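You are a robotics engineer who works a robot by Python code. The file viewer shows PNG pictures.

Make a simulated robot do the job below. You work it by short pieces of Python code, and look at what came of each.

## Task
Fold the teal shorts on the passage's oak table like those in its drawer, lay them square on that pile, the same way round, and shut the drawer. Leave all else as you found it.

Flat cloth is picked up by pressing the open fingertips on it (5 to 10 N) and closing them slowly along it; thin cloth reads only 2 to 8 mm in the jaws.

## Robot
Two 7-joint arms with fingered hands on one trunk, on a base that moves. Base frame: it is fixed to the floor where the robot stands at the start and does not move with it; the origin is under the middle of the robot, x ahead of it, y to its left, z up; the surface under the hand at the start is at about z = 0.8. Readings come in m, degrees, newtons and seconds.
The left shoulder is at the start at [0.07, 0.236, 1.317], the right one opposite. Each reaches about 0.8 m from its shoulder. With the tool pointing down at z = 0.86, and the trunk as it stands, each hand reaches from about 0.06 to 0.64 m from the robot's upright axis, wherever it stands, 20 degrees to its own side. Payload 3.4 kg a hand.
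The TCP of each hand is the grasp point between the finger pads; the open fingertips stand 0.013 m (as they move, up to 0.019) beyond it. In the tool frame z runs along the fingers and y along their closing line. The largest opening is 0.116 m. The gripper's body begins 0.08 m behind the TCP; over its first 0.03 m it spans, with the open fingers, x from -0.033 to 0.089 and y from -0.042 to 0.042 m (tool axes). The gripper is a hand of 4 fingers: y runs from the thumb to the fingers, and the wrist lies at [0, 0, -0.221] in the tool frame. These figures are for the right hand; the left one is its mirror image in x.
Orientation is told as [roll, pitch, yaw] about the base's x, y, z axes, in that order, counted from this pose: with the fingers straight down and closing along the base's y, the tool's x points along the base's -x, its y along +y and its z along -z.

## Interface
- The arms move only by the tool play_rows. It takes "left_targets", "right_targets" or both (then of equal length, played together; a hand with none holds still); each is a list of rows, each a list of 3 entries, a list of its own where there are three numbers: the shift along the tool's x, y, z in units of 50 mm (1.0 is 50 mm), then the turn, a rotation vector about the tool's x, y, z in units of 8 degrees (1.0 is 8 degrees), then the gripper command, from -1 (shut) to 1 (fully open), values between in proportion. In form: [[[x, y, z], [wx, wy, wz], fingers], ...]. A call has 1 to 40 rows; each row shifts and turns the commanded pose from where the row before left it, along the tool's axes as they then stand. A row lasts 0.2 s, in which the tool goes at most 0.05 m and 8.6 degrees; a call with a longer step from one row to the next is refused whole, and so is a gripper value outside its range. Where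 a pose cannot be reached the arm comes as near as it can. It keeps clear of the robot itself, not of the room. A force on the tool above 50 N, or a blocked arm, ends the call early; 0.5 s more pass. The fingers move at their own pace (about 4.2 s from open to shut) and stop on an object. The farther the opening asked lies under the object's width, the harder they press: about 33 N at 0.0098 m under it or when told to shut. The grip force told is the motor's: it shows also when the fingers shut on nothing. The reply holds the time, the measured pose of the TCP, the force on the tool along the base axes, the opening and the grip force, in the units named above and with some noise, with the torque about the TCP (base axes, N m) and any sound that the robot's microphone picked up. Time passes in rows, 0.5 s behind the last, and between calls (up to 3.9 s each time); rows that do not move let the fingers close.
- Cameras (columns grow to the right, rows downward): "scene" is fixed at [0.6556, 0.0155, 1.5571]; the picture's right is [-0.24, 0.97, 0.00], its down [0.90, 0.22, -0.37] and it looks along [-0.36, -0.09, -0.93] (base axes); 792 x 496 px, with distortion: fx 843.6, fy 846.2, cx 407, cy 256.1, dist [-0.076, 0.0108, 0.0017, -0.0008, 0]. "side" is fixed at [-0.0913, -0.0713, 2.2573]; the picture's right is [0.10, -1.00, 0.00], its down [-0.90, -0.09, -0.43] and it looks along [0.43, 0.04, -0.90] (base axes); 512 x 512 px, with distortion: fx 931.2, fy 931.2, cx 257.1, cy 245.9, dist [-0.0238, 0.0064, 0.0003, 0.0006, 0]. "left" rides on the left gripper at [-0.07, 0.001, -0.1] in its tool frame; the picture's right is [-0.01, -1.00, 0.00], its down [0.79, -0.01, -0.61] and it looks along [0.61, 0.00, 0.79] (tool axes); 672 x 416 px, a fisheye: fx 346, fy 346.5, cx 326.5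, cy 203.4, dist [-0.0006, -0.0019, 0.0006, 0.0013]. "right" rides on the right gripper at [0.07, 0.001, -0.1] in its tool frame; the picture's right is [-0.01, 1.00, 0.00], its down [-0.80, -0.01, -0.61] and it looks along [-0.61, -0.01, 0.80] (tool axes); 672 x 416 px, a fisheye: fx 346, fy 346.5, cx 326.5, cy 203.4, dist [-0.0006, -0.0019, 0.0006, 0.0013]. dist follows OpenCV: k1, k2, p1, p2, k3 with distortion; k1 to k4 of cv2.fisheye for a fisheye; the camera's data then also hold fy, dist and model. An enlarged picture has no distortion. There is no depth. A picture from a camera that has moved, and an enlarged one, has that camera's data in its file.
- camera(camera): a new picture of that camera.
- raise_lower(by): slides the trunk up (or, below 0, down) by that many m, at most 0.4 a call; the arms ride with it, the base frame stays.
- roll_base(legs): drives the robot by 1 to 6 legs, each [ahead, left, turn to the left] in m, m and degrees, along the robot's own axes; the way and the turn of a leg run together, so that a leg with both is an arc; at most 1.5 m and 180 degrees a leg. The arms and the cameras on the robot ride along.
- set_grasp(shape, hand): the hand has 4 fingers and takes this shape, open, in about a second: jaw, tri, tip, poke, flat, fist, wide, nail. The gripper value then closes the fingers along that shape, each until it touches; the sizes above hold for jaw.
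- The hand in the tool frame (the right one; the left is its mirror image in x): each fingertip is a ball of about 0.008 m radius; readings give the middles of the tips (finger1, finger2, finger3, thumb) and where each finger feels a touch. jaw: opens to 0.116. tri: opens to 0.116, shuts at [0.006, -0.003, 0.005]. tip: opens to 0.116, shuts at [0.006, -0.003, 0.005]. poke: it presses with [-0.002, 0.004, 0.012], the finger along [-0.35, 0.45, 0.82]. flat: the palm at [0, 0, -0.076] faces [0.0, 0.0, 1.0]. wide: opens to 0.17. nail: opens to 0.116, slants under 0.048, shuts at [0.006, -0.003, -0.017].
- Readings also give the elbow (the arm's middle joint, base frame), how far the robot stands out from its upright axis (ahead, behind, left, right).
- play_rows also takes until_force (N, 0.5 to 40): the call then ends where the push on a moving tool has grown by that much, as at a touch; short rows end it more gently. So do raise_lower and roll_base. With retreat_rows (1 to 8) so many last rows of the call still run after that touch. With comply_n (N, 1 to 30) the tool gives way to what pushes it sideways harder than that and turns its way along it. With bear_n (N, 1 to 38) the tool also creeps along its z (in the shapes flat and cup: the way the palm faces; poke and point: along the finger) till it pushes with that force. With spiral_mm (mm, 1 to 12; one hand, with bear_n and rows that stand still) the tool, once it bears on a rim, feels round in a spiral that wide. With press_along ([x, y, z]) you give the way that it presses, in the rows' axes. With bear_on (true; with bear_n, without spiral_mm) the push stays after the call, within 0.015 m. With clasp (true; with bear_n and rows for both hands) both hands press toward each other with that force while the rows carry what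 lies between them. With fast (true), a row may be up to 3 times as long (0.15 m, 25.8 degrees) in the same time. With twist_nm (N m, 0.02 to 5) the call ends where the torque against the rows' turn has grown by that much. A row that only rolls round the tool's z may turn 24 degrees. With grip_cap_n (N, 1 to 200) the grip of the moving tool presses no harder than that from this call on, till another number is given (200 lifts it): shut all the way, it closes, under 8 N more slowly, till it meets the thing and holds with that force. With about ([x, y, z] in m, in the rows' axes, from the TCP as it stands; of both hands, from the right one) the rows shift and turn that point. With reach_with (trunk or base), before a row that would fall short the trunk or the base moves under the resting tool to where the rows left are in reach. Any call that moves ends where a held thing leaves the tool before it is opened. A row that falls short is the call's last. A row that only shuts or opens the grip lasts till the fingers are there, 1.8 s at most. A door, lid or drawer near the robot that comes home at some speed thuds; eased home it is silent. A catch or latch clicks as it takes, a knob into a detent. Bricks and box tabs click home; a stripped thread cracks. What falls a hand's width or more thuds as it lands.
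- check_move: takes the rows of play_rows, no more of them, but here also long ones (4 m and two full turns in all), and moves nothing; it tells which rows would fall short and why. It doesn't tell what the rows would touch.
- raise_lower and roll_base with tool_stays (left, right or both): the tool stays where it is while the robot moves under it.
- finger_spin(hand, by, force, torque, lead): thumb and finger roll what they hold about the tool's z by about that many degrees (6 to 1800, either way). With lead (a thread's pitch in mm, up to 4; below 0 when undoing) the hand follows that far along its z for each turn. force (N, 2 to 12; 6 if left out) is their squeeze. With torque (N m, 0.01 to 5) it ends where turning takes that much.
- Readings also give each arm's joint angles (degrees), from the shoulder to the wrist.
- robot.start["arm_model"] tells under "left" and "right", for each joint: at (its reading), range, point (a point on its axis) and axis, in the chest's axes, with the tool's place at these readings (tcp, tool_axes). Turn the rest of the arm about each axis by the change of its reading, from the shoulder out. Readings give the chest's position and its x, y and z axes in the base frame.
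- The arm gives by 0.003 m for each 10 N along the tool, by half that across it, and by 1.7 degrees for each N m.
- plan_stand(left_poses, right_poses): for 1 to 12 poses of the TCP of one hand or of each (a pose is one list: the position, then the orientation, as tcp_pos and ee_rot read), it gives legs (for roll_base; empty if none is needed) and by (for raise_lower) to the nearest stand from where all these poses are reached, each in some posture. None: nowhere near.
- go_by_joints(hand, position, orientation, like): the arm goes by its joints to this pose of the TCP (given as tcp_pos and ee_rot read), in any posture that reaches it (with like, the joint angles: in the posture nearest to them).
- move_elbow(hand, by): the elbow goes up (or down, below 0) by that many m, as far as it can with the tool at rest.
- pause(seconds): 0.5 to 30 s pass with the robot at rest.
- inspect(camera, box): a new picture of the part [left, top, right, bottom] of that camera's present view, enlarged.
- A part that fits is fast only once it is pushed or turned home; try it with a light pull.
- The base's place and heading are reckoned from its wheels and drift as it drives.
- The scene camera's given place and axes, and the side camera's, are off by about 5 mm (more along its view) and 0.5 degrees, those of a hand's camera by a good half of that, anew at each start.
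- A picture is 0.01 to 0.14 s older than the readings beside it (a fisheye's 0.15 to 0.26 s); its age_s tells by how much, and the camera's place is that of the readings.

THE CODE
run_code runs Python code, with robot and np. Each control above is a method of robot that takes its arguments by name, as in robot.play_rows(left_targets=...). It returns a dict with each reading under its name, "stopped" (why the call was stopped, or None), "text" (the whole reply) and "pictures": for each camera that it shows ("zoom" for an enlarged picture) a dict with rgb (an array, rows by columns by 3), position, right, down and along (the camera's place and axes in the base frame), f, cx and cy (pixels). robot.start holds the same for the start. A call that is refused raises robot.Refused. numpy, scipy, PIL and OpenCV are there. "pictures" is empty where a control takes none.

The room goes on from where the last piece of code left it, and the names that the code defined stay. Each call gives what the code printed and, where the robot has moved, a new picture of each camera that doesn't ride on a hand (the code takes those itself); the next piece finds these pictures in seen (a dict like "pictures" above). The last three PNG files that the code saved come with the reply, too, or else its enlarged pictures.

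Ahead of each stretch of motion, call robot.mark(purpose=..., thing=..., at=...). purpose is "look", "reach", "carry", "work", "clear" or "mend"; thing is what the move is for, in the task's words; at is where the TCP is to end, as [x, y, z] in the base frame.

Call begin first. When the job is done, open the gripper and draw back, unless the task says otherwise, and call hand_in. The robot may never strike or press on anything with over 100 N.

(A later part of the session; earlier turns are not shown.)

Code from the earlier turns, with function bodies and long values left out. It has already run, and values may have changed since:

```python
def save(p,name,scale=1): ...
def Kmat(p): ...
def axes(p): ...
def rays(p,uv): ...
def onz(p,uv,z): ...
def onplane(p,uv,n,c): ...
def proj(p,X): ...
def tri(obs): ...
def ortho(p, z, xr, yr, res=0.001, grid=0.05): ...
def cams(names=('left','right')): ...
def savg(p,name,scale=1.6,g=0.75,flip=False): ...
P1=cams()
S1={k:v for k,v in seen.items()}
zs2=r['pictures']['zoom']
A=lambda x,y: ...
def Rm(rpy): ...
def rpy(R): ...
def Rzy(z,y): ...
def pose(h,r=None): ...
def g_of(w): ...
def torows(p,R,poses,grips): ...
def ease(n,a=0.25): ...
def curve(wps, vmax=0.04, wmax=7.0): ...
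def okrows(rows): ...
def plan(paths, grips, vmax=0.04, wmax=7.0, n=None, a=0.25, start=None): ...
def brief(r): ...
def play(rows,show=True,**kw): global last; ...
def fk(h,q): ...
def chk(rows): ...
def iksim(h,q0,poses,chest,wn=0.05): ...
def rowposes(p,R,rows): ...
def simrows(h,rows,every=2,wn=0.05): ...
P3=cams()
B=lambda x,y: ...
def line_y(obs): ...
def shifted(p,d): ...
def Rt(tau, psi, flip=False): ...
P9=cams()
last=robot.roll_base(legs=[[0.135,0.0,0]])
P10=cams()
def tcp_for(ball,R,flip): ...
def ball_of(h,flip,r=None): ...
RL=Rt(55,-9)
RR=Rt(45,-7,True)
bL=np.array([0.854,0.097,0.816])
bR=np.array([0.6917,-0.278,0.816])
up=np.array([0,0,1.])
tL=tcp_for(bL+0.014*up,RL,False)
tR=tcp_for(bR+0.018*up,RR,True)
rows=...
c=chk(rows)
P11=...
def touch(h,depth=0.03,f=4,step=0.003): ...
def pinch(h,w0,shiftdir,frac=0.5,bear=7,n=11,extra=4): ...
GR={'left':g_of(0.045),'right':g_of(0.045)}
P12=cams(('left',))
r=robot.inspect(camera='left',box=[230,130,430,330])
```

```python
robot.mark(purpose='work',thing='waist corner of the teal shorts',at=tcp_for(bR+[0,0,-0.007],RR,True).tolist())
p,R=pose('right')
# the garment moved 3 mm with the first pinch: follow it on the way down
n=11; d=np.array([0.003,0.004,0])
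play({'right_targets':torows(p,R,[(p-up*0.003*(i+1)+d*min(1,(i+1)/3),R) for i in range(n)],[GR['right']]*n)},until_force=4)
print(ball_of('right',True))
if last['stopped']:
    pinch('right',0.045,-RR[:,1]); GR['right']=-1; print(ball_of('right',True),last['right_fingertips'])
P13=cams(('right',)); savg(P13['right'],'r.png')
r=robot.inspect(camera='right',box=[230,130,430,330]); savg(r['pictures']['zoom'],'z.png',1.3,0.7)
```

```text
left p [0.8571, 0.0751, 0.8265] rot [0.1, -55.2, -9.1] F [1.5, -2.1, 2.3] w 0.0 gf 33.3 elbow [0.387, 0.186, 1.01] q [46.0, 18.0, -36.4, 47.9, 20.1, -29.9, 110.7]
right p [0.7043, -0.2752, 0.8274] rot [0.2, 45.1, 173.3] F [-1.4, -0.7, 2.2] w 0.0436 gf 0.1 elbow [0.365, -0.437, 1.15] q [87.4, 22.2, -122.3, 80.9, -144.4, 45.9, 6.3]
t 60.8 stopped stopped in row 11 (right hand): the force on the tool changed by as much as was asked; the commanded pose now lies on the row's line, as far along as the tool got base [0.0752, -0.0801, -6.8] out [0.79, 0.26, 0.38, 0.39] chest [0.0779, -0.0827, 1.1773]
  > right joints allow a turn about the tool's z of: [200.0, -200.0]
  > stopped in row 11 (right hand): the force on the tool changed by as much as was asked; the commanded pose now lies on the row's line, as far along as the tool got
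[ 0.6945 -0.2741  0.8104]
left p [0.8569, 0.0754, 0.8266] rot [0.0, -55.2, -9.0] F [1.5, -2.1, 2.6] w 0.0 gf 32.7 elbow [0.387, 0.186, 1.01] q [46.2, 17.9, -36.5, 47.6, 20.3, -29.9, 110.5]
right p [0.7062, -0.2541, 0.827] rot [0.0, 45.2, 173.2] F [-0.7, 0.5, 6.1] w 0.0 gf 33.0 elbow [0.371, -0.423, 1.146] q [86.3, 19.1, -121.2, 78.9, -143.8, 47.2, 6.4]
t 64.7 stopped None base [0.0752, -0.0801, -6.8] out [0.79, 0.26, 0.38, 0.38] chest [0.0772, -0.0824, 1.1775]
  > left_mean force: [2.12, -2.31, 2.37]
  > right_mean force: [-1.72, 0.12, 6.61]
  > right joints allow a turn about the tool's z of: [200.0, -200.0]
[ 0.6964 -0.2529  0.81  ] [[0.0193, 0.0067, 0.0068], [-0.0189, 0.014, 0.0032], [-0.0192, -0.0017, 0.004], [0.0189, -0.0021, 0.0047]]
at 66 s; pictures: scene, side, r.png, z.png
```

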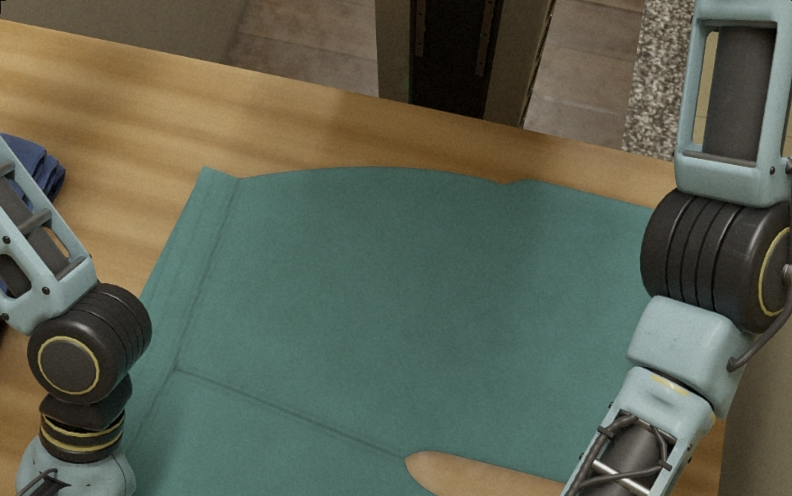

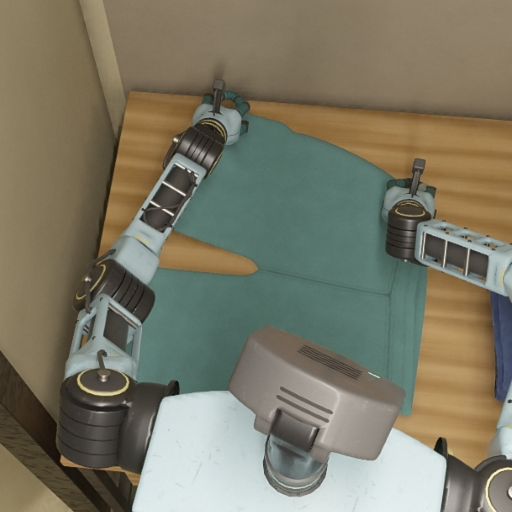

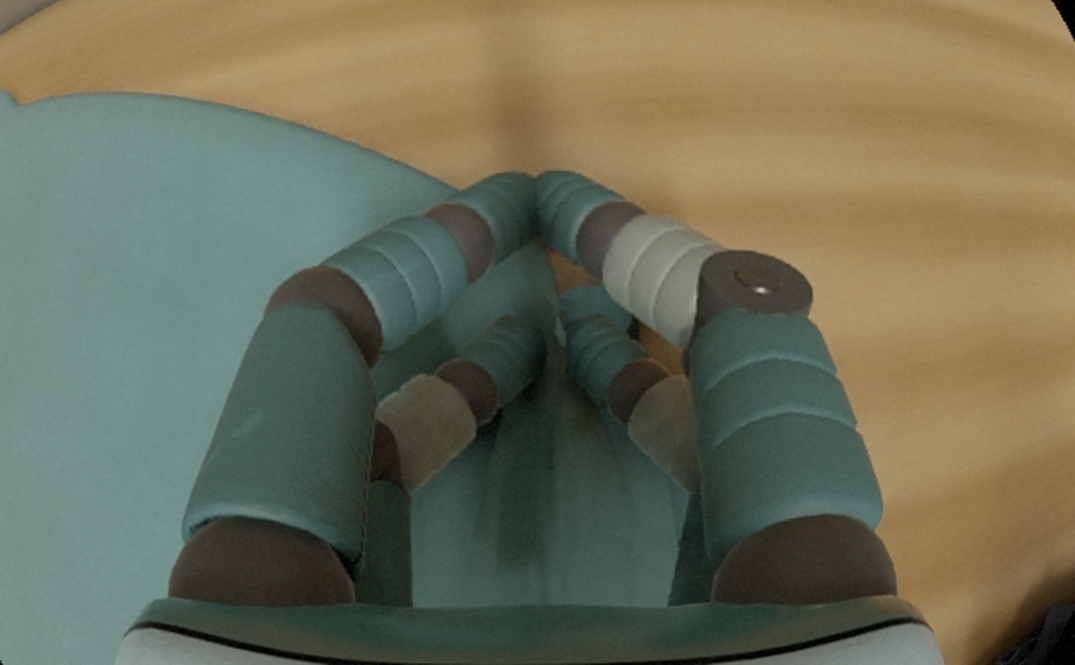

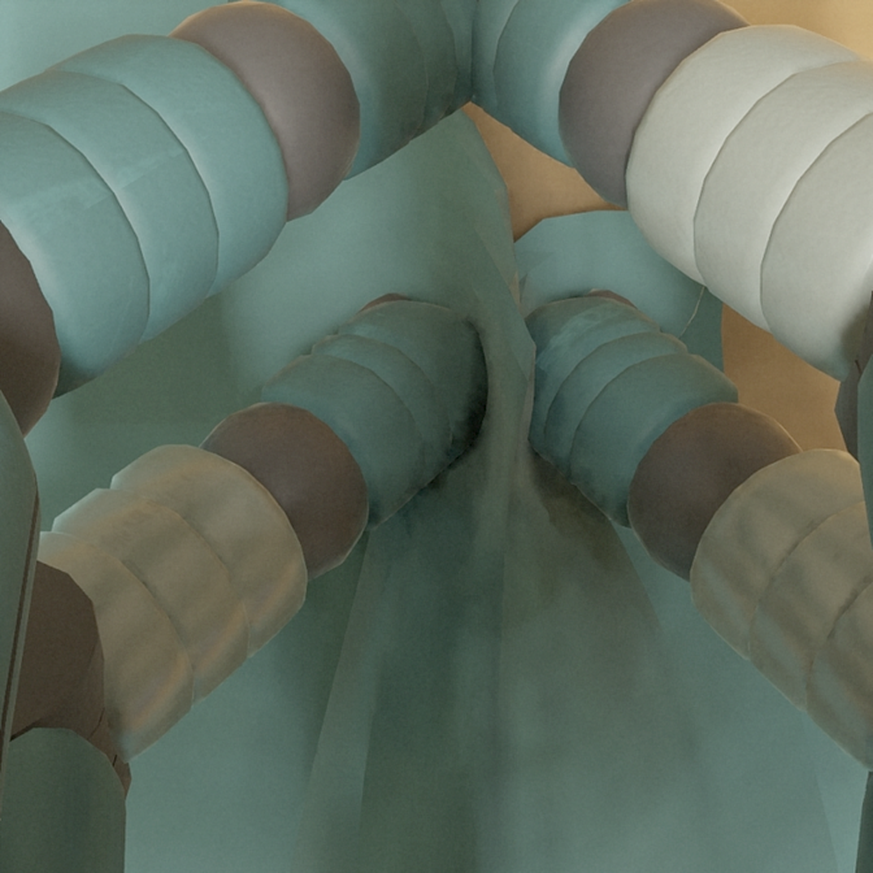

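```python
S13=dict(seen)
print('before',onz(S1['scene'],[(405,456),(174,361),(208,160)],0.804),onz(S1['side'],[(258,270.5),(392,298),(409.5,418.5)],0.804))
print('now',onz(S13['scene'],[(404,459),(175,369),(203,166)],0.804),onz(S13['side'],[(258,268),(390,294),(411,415)],0.804))
C=np.array([0.549,-0.013,0.803]); ang=np.radians(-5.9)
nn=np.array([np.cos(ang),np.sin(ang),0]); aa=np.array([-np.sin(ang),np.cos(ang),0])
b0L=ball_of('left',False); b0R=ball_of('right',True)
sL,rL=(b0L-C)@aa,(b0L-C)@nn; sR,rR=(b0R-C)@aa,(b0R-C)@nn; print(sL,rL,sR,rR)
def W(s,r,h): return C+s*aa+r*nn+np.array([0,0,h+0.005])
wl=[(tcp_for(W(sL,rL-0.015,0.04),RL,False),RL),(tcp_for(W(sL,0.215,0.145),RL,False),RL),(tcp_for(W(sL-0.003,0.125,0.228),Rt(57,-7),False),Rt(57,-7))]
wr=[(tcp_for(W(sR,rR-0.006,0.022),RR,True),RR),(tcp_for(W(sR,0.145,0.07),Rt(48,-7,True),True),Rt(48,-7,True)),(tcp_for(W(sR+0.002,0.113,0.108),Rt(52,-7,True),True),Rt(52,-7,True))]
rows=plan({'left':wl,'right':wr},{'left':-1,'right':-1},vmax=0.02)
print(len(rows['left_targets']),chk(rows)); o=simrows('left',rows['left_targets'],4); o=simrows('right',rows['right_targets'],4)
```

```text
before [[ 0.5515 -0.0121  0.804 ]
 [ 0.5199 -0.2389  0.804 ]
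 [ 0.3155 -0.2757  0.804 ]] [[ 0.5506 -0.0092  0.804 ]
 [ 0.5225 -0.2387  0.804 ]
 [ 0.3182 -0.2741  0.804 ]]
now [[ 0.5542 -0.0123  0.804 ]
 [ 0.5268 -0.2355  0.804 ]
 [ 0.3231 -0.2784  0.804 ]] [[ 0.5553 -0.0087  0.804 ]
 [ 0.5294 -0.2351  0.804 ]
 [ 0.3242 -0.2763  0.804 ]]
0.11994592397098372 0.29045418503790565 -0.2235092993381967 0.17131158112419761
18 every row is in reach
0 [ 59.   2. -41.  21.  30. -21.  98.] 0.0 [0.39  0.146 1.056]
4 [ 49.  14. -38.  56.  20. -40. 109.] 0.0 [0.364 0.201 1.019]
8 [ 44.  19. -33.  79.  20. -57. 111.] 0.0 [0.345 0.231 1.006]
12 [ 40.  22. -27.  98.  18. -70. 113.] 0.0 [0.328 0.247 0.996]
16 [ 36.  23. -23. 112.  17. -81. 115.] 0.0 [0.315 0.252 0.986]
17 [ 35.  23. -23. 113.  17. -82. 114.] 0.0 [0.314 0.251 0.985]
0 [  86.   31. -120.   88. -148.   51.    9.] 0.0 [ 0.39  -0.437  1.148]
4 [  84.   35. -113.   93. -148.   56.    4.] 0.0 [ 0.38  -0.455  1.144]
8 [  85.   39. -109.  100. -150.   62.    3.] 0.0 [ 0.371 -0.471  1.149]
12 [  86.   43. -108.  108. -152.   67.    5.] 0.0 [ 0.363 -0.483  1.156]
16 [  88.   45. -108.  115. -154.   71.    7.] 0.0 [ 0.357 -0.491  1.161]
17 [  88.   45. -108.  115. -154.   71.    7.] 0.0 [ 0.357 -0.491  1.162]
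at 68 s; pictures: scene, side
```

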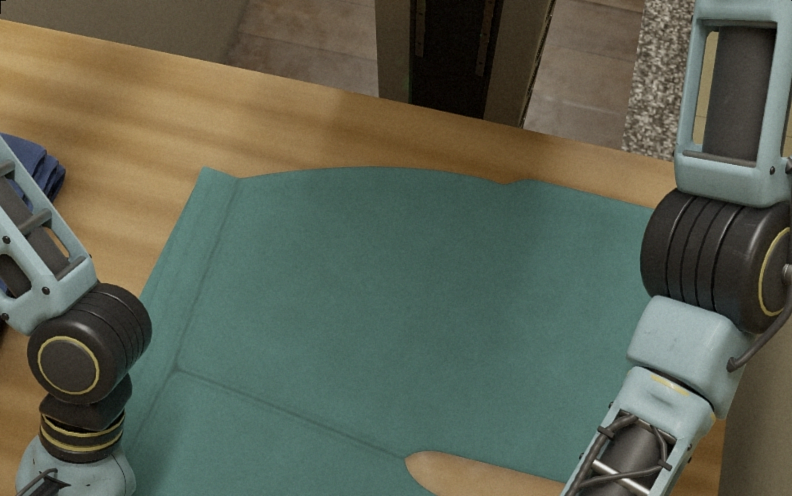

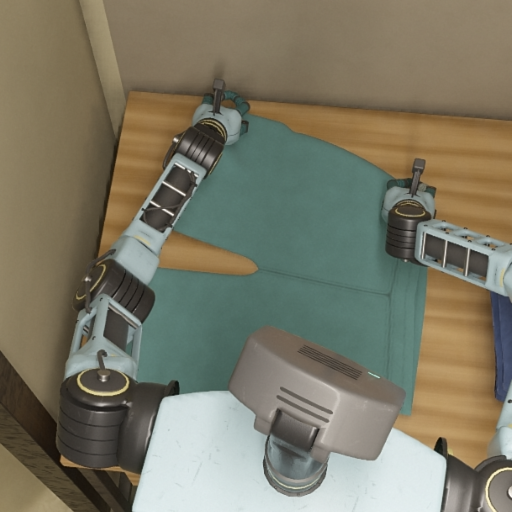

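```python
def line_z(obs):
    Aa=[];b=[]
    for p,uv in obs:
        d=rays(p,[uv])[0];n=np.array([d[1],-d[0]]);n/=np.linalg.norm(n);o=np.array(p['position'])[:2];Aa.append(n);b.append(n@o)
    Aa=np.array(Aa);b=np.array(b);x=np.linalg.lstsq(Aa,b,rcond=None)[0];return x,(Aa@x-b).round(4)
print('panel at wall end',line_z([(P9['left'],B(60,110)),(P10['left'],B(40,332)),(P11['left'],B(30,360)),(S1['side'],(96,75))]))
print('wall end edge',line_z([(P9['left'],B(75,55)),(P10['left'],B(40,312)),(P11['left'],B(30,323)),(S1['side'],(112,45))]))
print('jamb back edge',line_z([(P3['left'],B(70,120)),(zs2,A(130,250)),(P1['right'],B(1030,455))]))
robot.mark(purpose='work',thing='far half of the teal shorts',at=wl[-1][0].tolist())
rows=plan({'left':wl[:2],'right':wr[:2]},{'left':-1,'right':-1},vmax=0.02)
play(rows)
P14=cams(); savg(P14['left'],'l.png'); savg(P14['right'],'r.png')
```

```text
panel at wall end (array([0.8992, 0.3242]), array([-0.0048,  0.0009,  0.0021,  0.0022]))
wall end edge (array([0.8976, 0.2789]), array([-0.0068,  0.0018,  0.0021,  0.0036]))
jamb back edge (array([0.2028, 0.2367]), array([ 0.0045, -0.0046,  0.0002]))
left p [0.7823, 0.0772, 0.9701] rot [0.1, -55.1, -9.2] F [2.8, -1.7, -1.5] w 0.0 gf 33.2 elbow [0.351, 0.263, 1.005] q [37.1, 33.9, -29.0, 94.7, 22.4, -61.4, 118.4]
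right p [0.6805, -0.2522, 0.8927] rot [-0.3, 48.0, 172.9] F [-1.0, -0.1, -0.8] w 0.0 gf 32.5 elbow [0.36, -0.452, 1.182] q [94.2, 25.7, -118.9, 95.7, -144.8, 56.9, 8.7]
t 71.1 stopped None base [0.0752, -0.0802, -6.8] out [0.71, 0.26, 0.45, 0.41] chest [0.08, -0.088, 1.1772]
  > left joints allow a turn about the tool's z of: [360.0, -100.0]
  > right joints allow a turn about the tool's z of: [190.0, -200.0]
  > the left forearm leant on something, up to 28 N
at 72 s; pictures: scene, side, l.png, r.png
```

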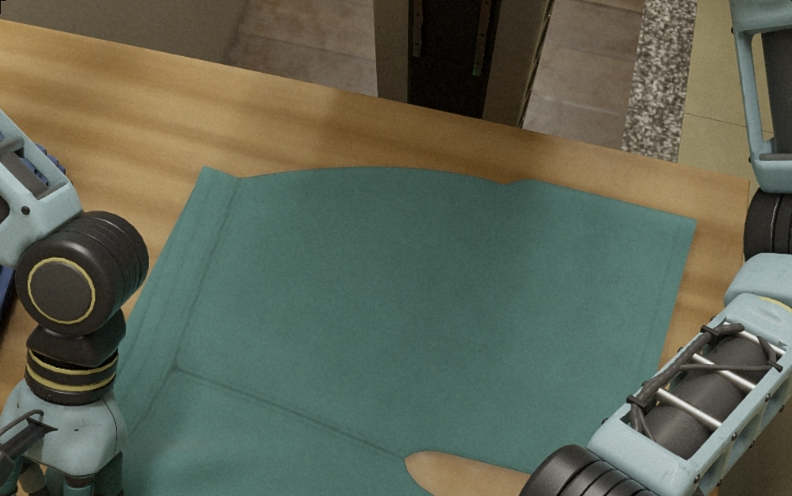

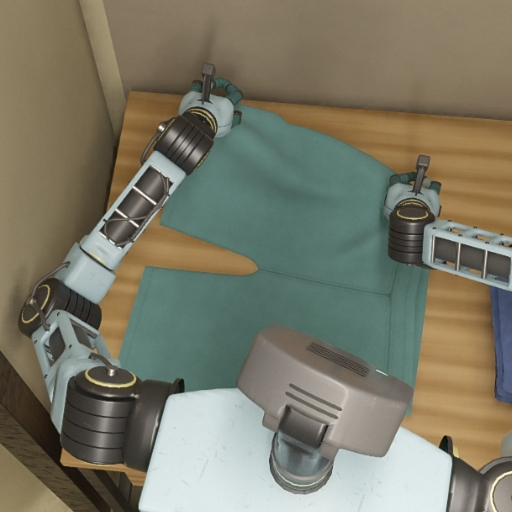

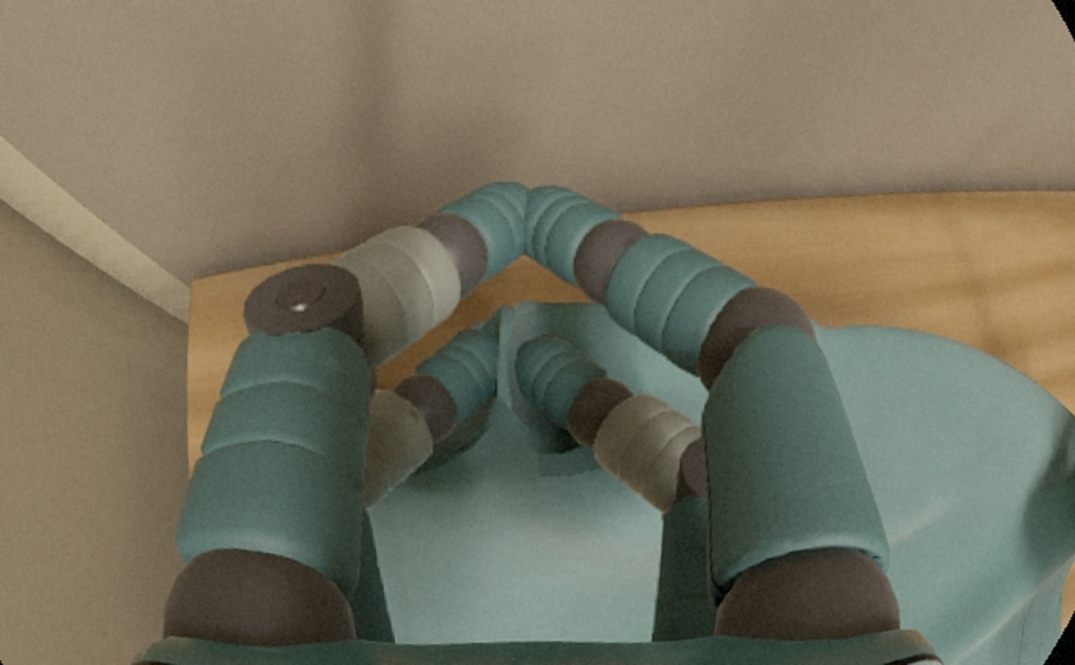

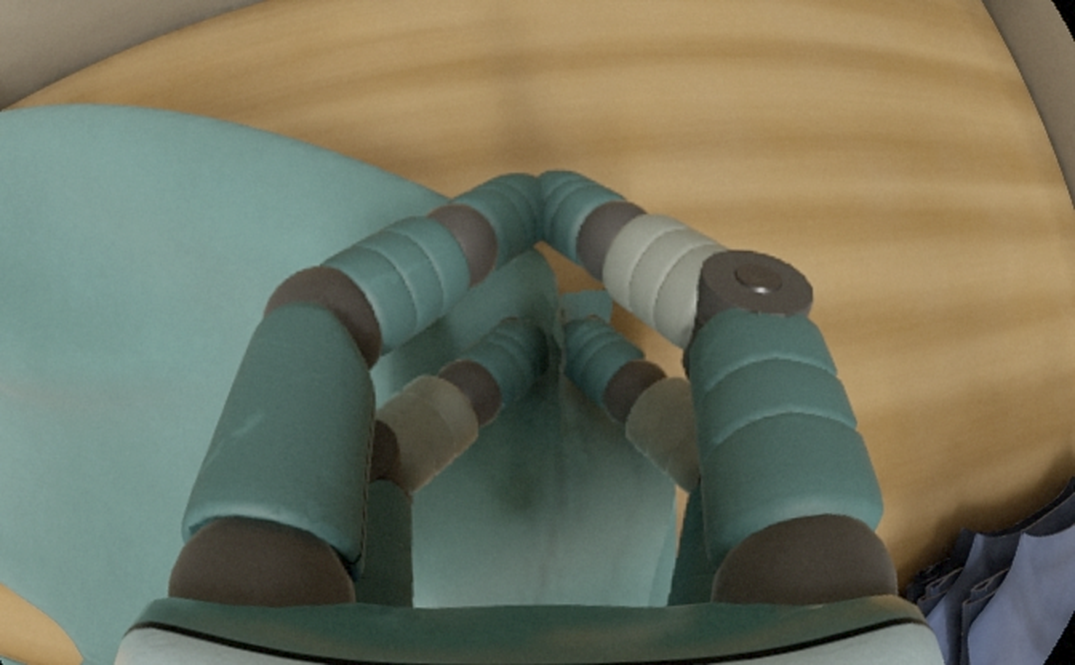

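```python
robot.mark(purpose='mend',thing='left elbow off the side panel',at=last['left_tcp_pos'])
last=robot.move_elbow(hand='left',by=-0.045); brief(last)
```

```text
left p [0.782, 0.0833, 0.9701] rot [-0.1, -55.1, -9.0] F [2.2, -1.6, -1.5] w 0.0 gf 32.9 elbow [0.338, 0.194, 0.964] q [30.3, 16.0, -10.2, 94.5, 12.6, -66.7, 100.1]
right p [0.6801, -0.2484, 0.8932] rot [0.1, 48.0, 173.1] F [-1.0, 0.2, -1.4] w 0.0 gf 32.8 elbow [0.36, -0.452, 1.182] q [94.0, 25.8, -119.0, 95.5, -144.9, 56.7, 8.7]
t 73.0 stopped None base [0.0752, -0.0801, -6.8] out [0.71, 0.26, 0.37, 0.4] chest [0.0787, -0.0821, 1.1775]
  > the left forearm leant on something, up to 30 N
at 73 s; pictures: scene, side
```

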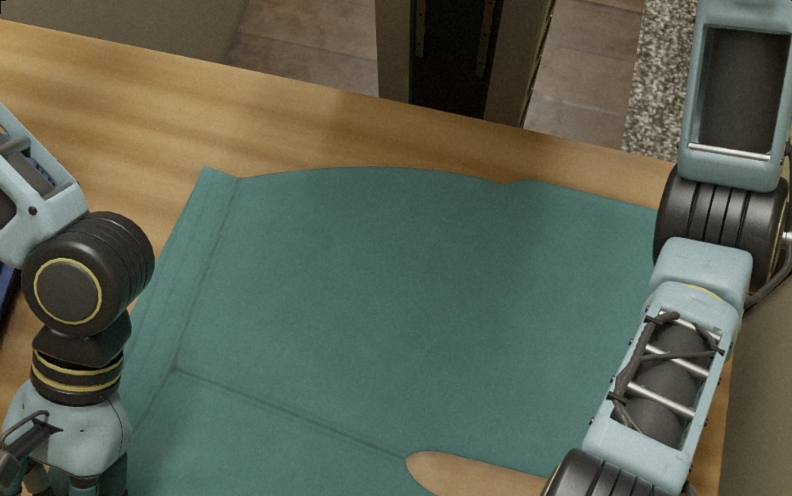

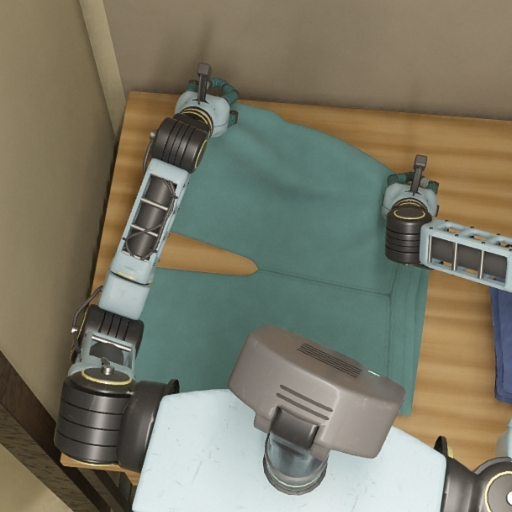

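```python
def srh(h,flip):
    b=ball_of(h,flip)-C; return np.array([b@aa,b@nn,b[2]-0.005]).round(3)
robot.mark(purpose='work',thing='far half of the teal shorts',at=[0.515,0.11,1.0])
last=robot.raise_lower(by=0.028)
last=robot.roll_base(legs=[[-0.265,-0.004,0]]); brief(last); print(srh('left',False),srh('right',True))
P15=cams(); savg(P15['left'],'l.png'); savg(P15['right'],'r.png')
```

```text
left p [0.5179, 0.1117, 0.9976] rot [-0.1, -55.2, -9.0] F [2.6, -2.2, -0.8] w 0.0 gf 33.0 elbow [0.073, 0.222, 0.991] q [30.3, 15.8, -9.9, 94.5, 12.4, -66.7, 99.8]
right p [0.4154, -0.2201, 0.9206] rot [0.1, 48.0, 173.1] F [-0.7, 0.3, -1.3] w 0.0 gf 32.8 elbow [0.095, -0.422, 1.212] q [94.7, 25.4, -119.8, 95.6, -144.6, 56.4, 9.3]
t 77.0 stopped None base [-0.1863, -0.054, -7.3] out [0.71, 0.26, 0.37, 0.4] chest [-0.1854, -0.0541, 1.2054]
[ 0.121 -0.05   0.171] [-0.22  -0.121  0.095]
at 77 s; pictures: scene, side, l.png, r.png
```

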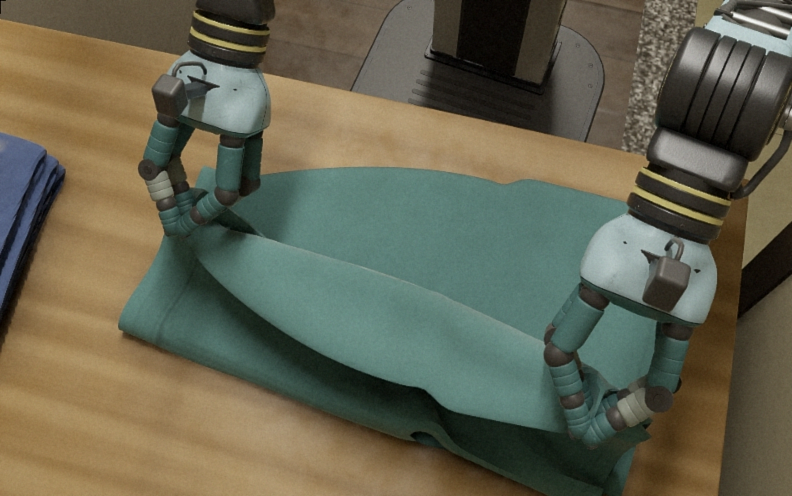

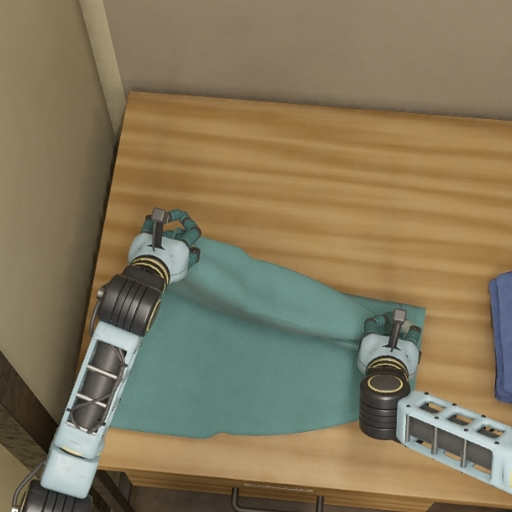

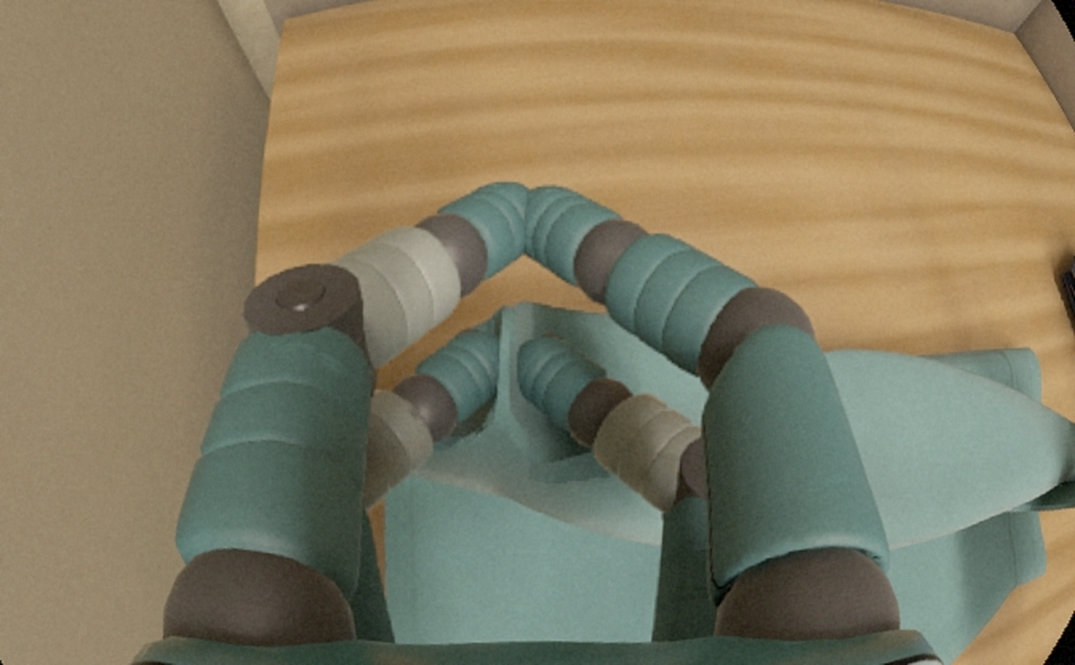

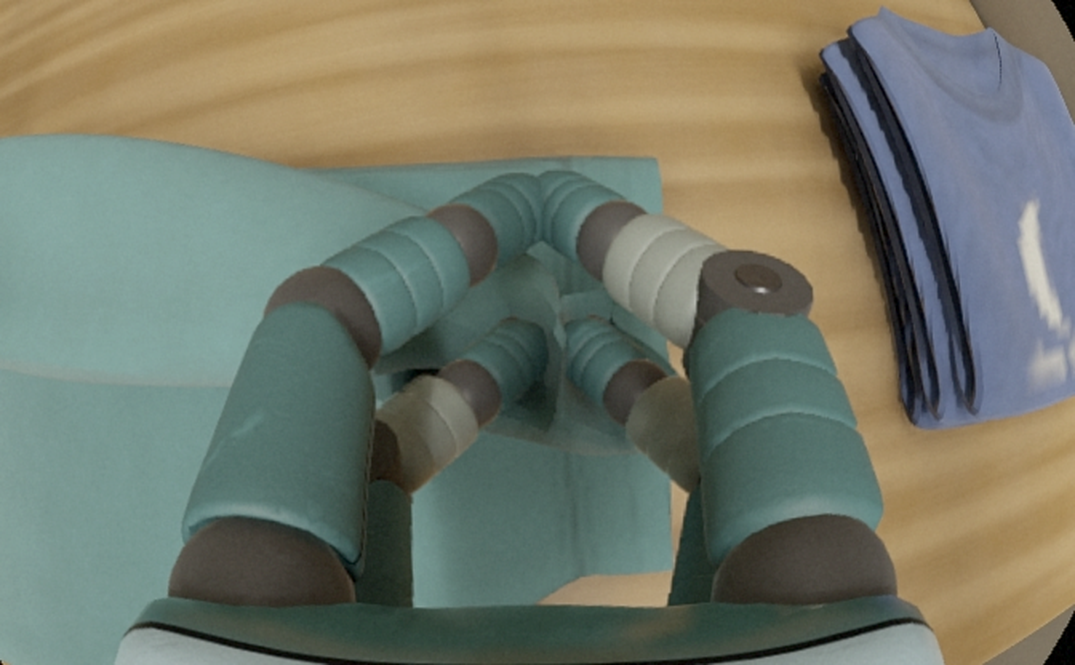

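```python
def WP(h,s,r,hh,tau,psi=-6):
    fl=(h=='right'); R=Rt(tau,psi,fl); return (tcp_for(W(s,r,hh-0.008),R,fl),R)
wl=[WP('left',sL,-0.15,0.195,80),WP('left',sL,-0.225,0.13,98),WP('left',sL,-0.262,0.05,103)]
wr=[WP('right',sR+0.002,-0.124,0.098,72),WP('right',sR+0.001,-0.137,0.075,86),WP('right',sR,-0.147,0.054,90)]
rows=plan({'left':wl,'right':wr},{'left':-1,'right':-1},vmax=0.02,wmax=4)
print(len(rows['left_targets']),chk(rows)); o=simrows('left',rows['left_targets'],3); o=simrows('right',rows['right_targets'],3)
print(wl[-1][0],wr[-1][0])
```

```text
20 right hand would fall short: row 10, 13, 14, 15, 16, 17, 18, 20 (row 10: joint 3, 5 at its end (1 is at the shoulder); short by 0.003 m and 3.0 degrees; another posture of the arm reaches the last pose; with reach_with the robot looks for a place from which the rows are in reach)
0 [ 36.  10. -17.  86.  11. -63.  99.] 0.0 [0.063 0.22  1.003]
3 [ 26.  12. -16. 100.   7. -58. 103.] 0.0 [0.023 0.231 0.975]
6 [  9.  12. -14. 114.  -2. -46. 106.] 0.0 [-0.046  0.232  0.945]
9 [ -7.   8. -11. 120. -11. -27. 108.] 0.0 [-0.122  0.217  0.933]
12 [-20.   1.  -6. 114. -16.   1. 105.] 0.0 [-0.185  0.183  0.939]
15 [-24.  -2.  -4. 105. -11.  20.  98.] 0.0 [-0.204  0.173  0.944]
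18 [-24.  -0.  -4.  96.  -5.  30.  93.] 0.0 [-0.201  0.18   0.943]
19 [-23.   1.  -5.  94.  -3.  32.  91.] 0.0 [-0.2    0.183  0.943]
0 [  94.   37. -120.  103. -149.   60.   12.] 0.0 [ 0.115 -0.433  1.209]
3 [  89.   39. -116.  105. -159.   63.   14.] 0.0 [ 0.11  -0.44   1.188]
6 [  99.   30. -135.  106. -164.   65.   35.] 0.0167 [ 0.128 -0.41   1.226]
9 [ 105.   17. -147.  107. -164.   71.   55.] 0.0328 [ 0.144 -0.355  1.252]
12 [ 102.   11. -147.  105. -164.   80.   63.] 0.0635 [ 0.151 -0.328  1.238]
15 [  95.    5. -147.  101. -164.   90.   69.] 0.0913 [ 0.156 -0.299  1.208]
18 [  89.    2. -147.   96. -164.   96.   72.] 0.1069 [ 0.155 -0.284  1.178]
19 [  88.    2. -147.   95. -164.   96.   73.] 0.1089 [ 0.154 -0.282  1.174]
[0.2916 0.1342 0.8674] [ 0.3748 -0.2197  0.873 ]
at 80 s; pictures: scene, side
```

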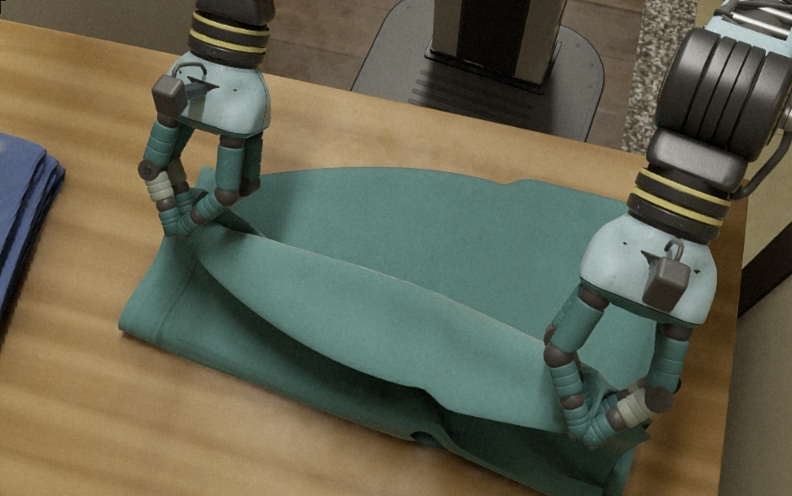

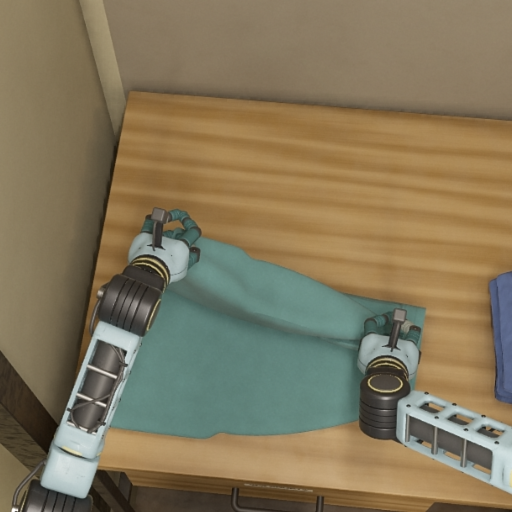

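```python
for tau,psi in ((70,-6),(78,-6),(85,-6),(90,10),(90,20),(90,30),(90,-20)):
    wr=[WP('right',sR+0.002,-0.124,0.098,48+(tau-48)*0.55,-6+(psi+6)*0.8),WP('right',sR+0.001,-0.137,0.075,48+(tau-48)*0.9,psi),WP('right',sR,-0.147,0.054,tau,psi)]
    rows=plan({'right':wr},{'right':-1},vmax=0.02,wmax=3)
    print(tau,psi,len(rows['right_targets']),chk(rows)[:200])
print()
for dzz in (0.1,0.15,0.2,0.25,0.3):
    d=np.array([0,0,dzz])
    wr=[WP('right',sR+0.002,-0.124,0.098,72),WP('right',sR+0.001,-0.137,0.075,86),WP('right',sR,-0.147,0.054,90)]
    wl=[WP('left',sL,-0.15,0.195,80),WP('left',sL,-0.225,0.13,98),WP('left',sL,-0.262,0.05,103)]
    out={}
    st={h:(pose(h)[0]+d,pose(h)[1]) for h in ('left','right')}
    a_=plan({h:[st[h]] for h in st},{'left':-1,'right':-1},vmax=0.03)
    b_=plan({'left':[(p+d,R) for p,R in wl],'right':[(p+d,R) for p,R in wr]},{'left':-1,'right':-1},vmax=0.02,wmax=4,start=st)
    rows={k:a_[k]+b_[k] for k in a_}
    print(dzz,len(a_['left_targets']),len(rows['left_targets']),chk(rows)[:400])
```

```text
70 -6 10 right hand would fall short: row 7, 8, 9 (row 7: joint 3, 5 at its end (1 is at the shoulder); short by 0.005 m and 1.0 degrees; another posture of the arm reaches the last pose; with reach_with the r
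78 -6 13 right hand would fall short: row 8, 9, 10, 11, 12 (row 8: joint 3, 5 at its end (1 is at the shoulder); short by 0.004 m and 2.0 degrees; another posture of the arm reaches the last pose; with reach_w
85 -6 15 right hand would fall short: row 10, 11, 12, 13, 14 (row 10: joint 3, 5 at its end (1 is at the shoulder); short by 0.005 m and 3.0 degrees; another posture of the arm reaches the last pose; with reac
90 10 19 right hand would fall short: row 12, 13, 14, 15, 16, 17, 18 (row 12: joint 3, 5 at its end (1 is at the shoulder); short by 0.003 m and 3.0 degrees; another posture of the arm reaches the last pose; w
90 20 21 right hand would fall short: row 8, 9, 10, 11, 12, 13, 14, 15, 16, 17, 18, 19, 20 (row 8: joint 5 at its end (1 is at the shoulder); short by 0.001 m and 3.0 degrees; another posture of the arm reache
90 30 24 right hand would fall short: row 8, 16, 17, 18, 19, 20, 21, 22, 23, 24 (row 8: joint 5 at its end (1 is at the shoulder); short by 0.002 m and 4.0 degrees; another posture of the arm reaches the last 
90 -20 18 right hand would fall short: row 15, 16, 17 (row 15: joint 3, 5 at its end (1 is at the shoulder); short by 0.009 m and 3.0 degrees; another posture of the arm reaches the last pose; with reach_with t

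0.1 5 25 right hand would fall short: row 18, 19, 20, 21, 22, 23, 25 (row 18: joint 3, 5 at its end (1 is at the shoulder); short by 0.004 m and 2.0 degrees; another posture of the arm reaches the last pose; with reach_with the robot looks for a place from which the rows are in reach)
0.15 7 27 right hand would fall short: row 22, 23, 24, 25, 27 (row 22: joint 3, 5 at its end (1 is at the shoulder); short by 0.006 m and 3.0 degrees; another posture of the arm reaches the last pose; with reach_with the robot looks for a place from which the rows are in reach)
0.2 9 29 left hand would fall short: row 21, 22, 23, 24, 25, 26, 27, 29 (row 21: joint 4 at its end (1 is at the shoulder); short by 0.02 m and 3.0 degrees; another posture of the arm reaches the last pose; with reach_with the robot looks for a place from which the rows are in reach) | right hand would fall short: row 26, 27, 29 (row 26: joint 3, 5 at its end (1 is at the shoulder); short by 0.009 m and 2.
0.25 10 30 left hand would fall short: row 22, 23, 24, 25, 26, 27, 28, 29, 30 (row 22: joint 4 at its end (1 is at the shoulder); short by 0.017 m and 3.0 degrees; the last pose is in reach with the trunk moved by 0.05 m; with reach_with the robot looks for a place from which the rows are in reach) | right hand would fall short: row 30 (row 30: joint 3, 5 at its end (1 is at the shoulder); short by 0.005 m a
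0.3 13 33 left hand would fall short: row 25, 26, 27, 28, 29, 30, 31, 32, 33 (row 25: joint 4 at its end (1 is at the shoulder); short by 0.006 m and 1.0 degrees; the last pose is in reach with the trunk moved by 0.1 m; with reach_with the robot looks for a place from which the rows are in reach)
at 83 s; pictures: scene, side
```

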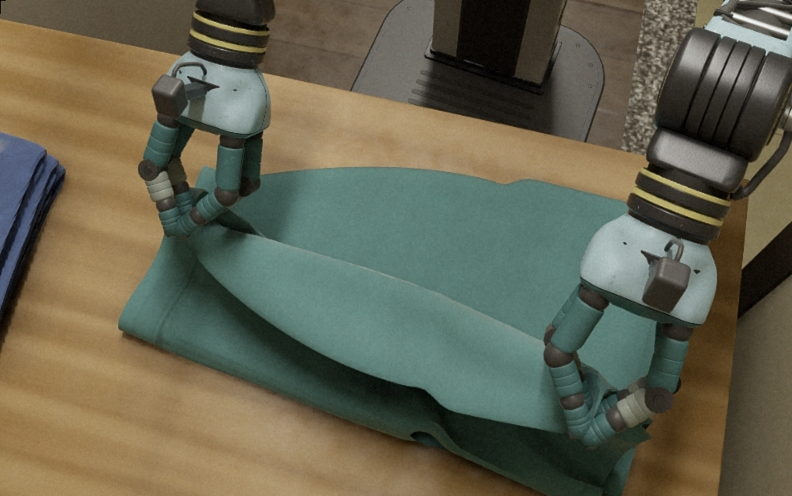

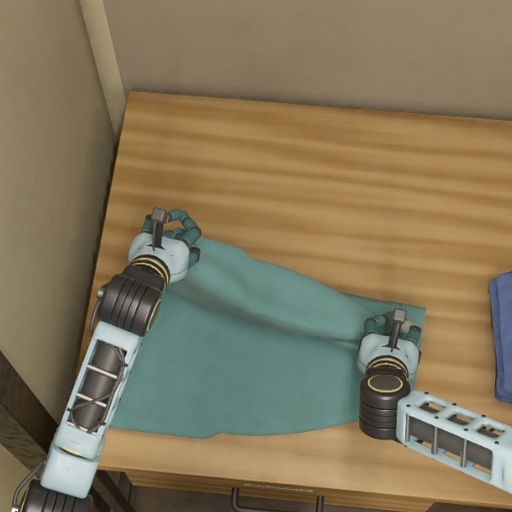

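```python
for tau,psi in ((55,-6),(60,-6),(64,-6),(66,-12),(70,-15),(75,-20),(80,-25),(85,-25)):
    wr=[WP('right',sR+0.002,-0.126,0.092,48+(tau-48)*0.55,-6+(psi+6)*0.8),WP('right',sR+0.001,-0.139,0.066,48+(tau-48)*0.9,psi),WP('right',sR,-0.150,0.04,tau,psi)]
    rows=plan({'right':wr},{'right':-1},n=20)
    print(tau,psi,len(rows['right_targets']),chk(rows)[:130])
wl=[WP('left',sL,-0.15,0.195,88),WP('left',sL,-0.225,0.13,110),WP('left',sL,-0.26,0.06,112)]
print(chk(plan({'left':wl},{'left':-1},n=20)))
```

```text
55 -6 20 every row is in reach
60 -6 20 every row is in reach
64 -6 20 right hand would fall short: row 15, 17 (row 15: joint 3, 5 at its end (1 is at the shoulder); short by 0.008 m and 1.0 degrees; a
66 -12 20 every row is in reach
70 -15 20 every row is in reach
75 -20 20 every row is in reach
80 -25 20 every row is in reach
85 -25 20 every row is in reach
every row is in reach
at 86 s; pictures: scene, side
```

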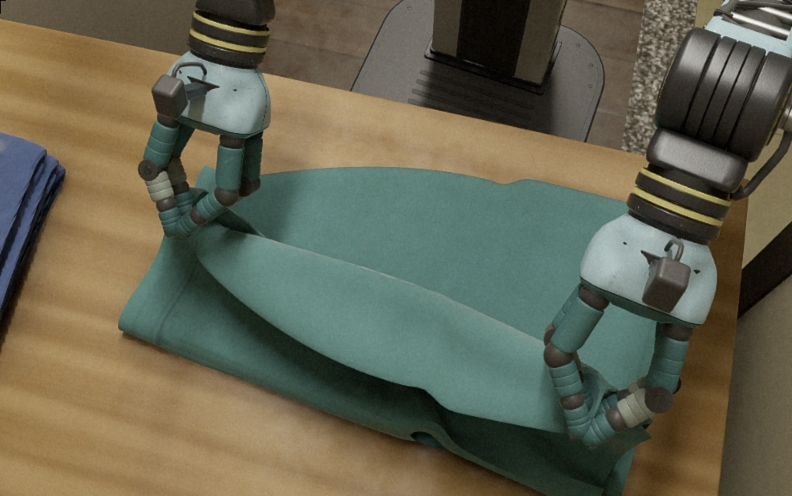

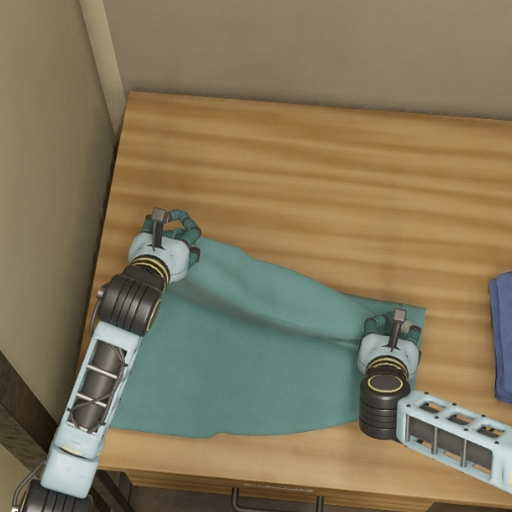

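```python
wl=[WP('left',sL,-0.15,0.185,90),WP('left',sL,-0.225,0.13,115)]
wr=[WP('right',sR+0.002,-0.126,0.09,66,-21),WP('right',sR+0.001,-0.141,0.064,80,-25)]
rows=plan({'left':wl,'right':wr},{'left':-1,'right':-1},n=18)
c=chk(rows); print(c)
if 'every row' in c:
    robot.mark(purpose='work',thing='far half of the teal shorts',at=wl[-1][0].tolist())
    play(rows); print(srh('left',False),srh('right',True))
    P16=cams(); savg(P16['left'],'l.png'); savg(P16['right'],'r.png')
```

```text
every row is in reach
left p [0.3241, 0.1307, 0.9458] rot [-179.4, -65.0, 173.7] F [4.7, -0.3, -3.0] w 0.0 gf 32.6 elbow [-0.168, 0.141, 0.944] q [-21.4, -9.1, 7.7, 100.4, -17.5, 37.9, 103.0]
right p [0.384, -0.2229, 0.8833] rot [-1.0, 79.7, 154.3] F [-3.0, 1.3, -1.2] w 0.0 gf 33.0 elbow [0.12, -0.317, 1.157] q [84.2, 1.3, -139.8, 84.1, -164.7, 91.0, 51.8]
t 93.3 stopped None base [-0.1863, -0.054, -7.3] out [0.61, 0.26, 0.3, 0.3] chest [-0.1875, -0.0539, 1.2066]
  > left joints allow a turn about the tool's z of: [10.0, -120.0]
  > right joints allow a turn about the tool's z of: [120.0, -230.0]
[ 0.12  -0.226  0.123] [-0.226 -0.141  0.056]
at 94 s; pictures: scene, side, l.png, r.png
```

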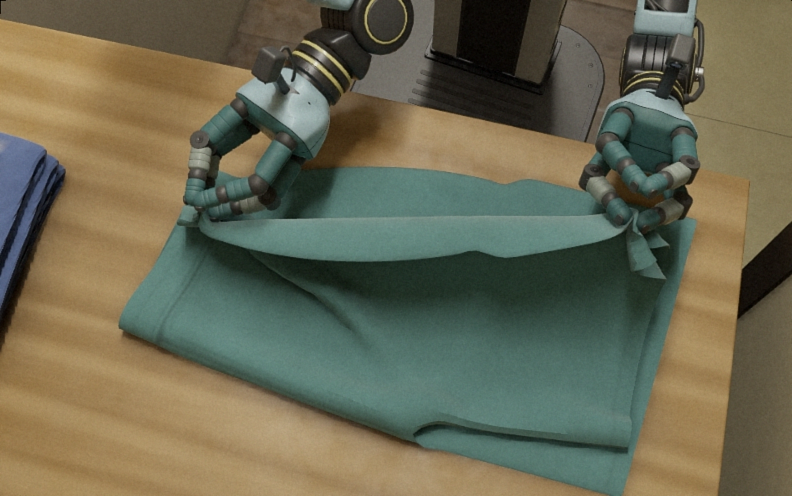

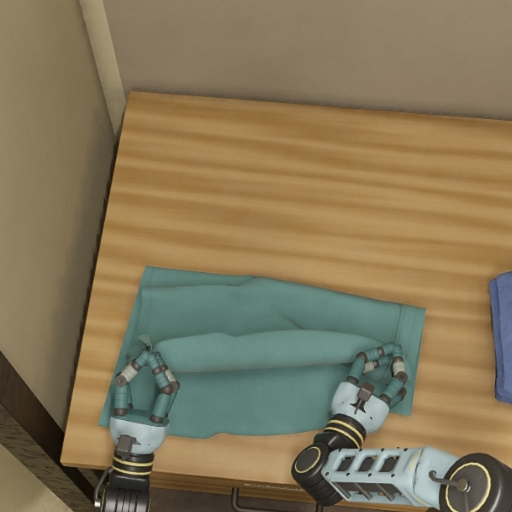

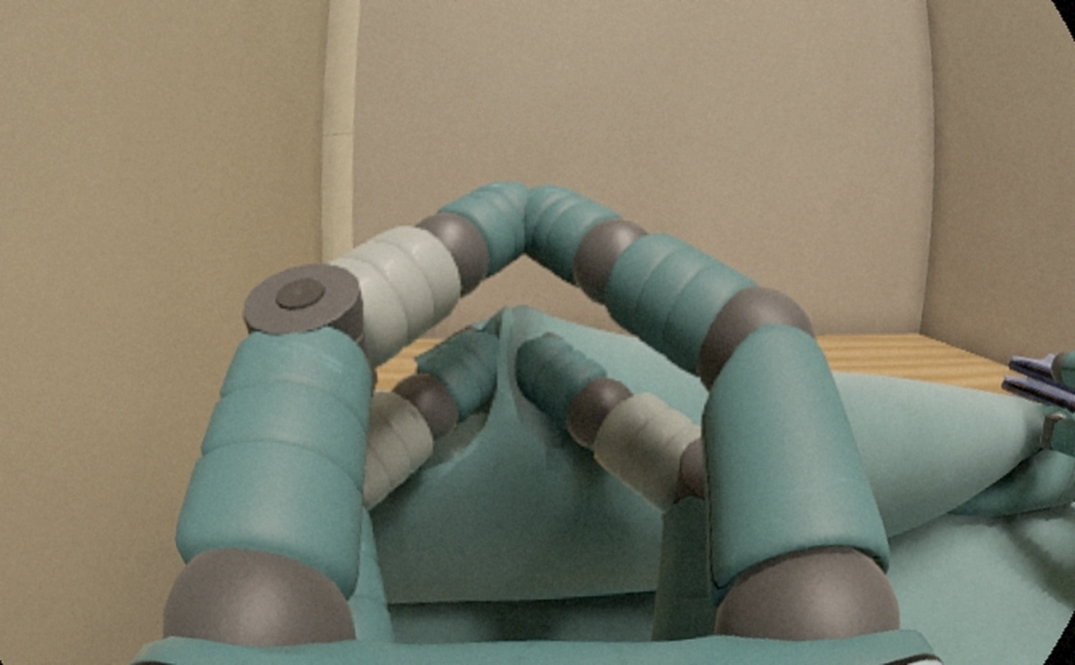

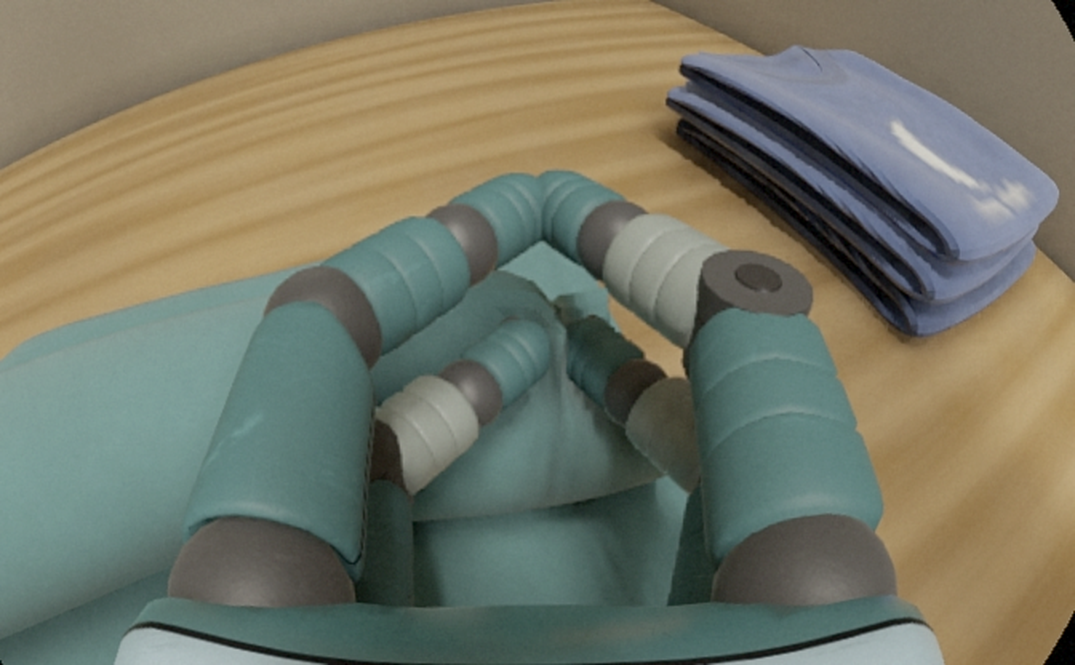

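```python
S16=dict(seen)
r=robot.inspect(camera='scene',box=[390,330,710,496]); z1=r['pictures']['zoom']; savg(z1,'a.png',1.5,0.8)
r=robot.inspect(camera='side',box=[85,250,285,450]); z2=r['pictures']['zoom']; savg(z2,'b.png',2,1)
r=robot.inspect(camera='scene',box=[100,150,420,400]); z3=r['pictures']['zoom']; savg(z3,'c.png',1.5,0.8)
```

```text
at 97 s; pictures: a.png, b.png, c.png
```

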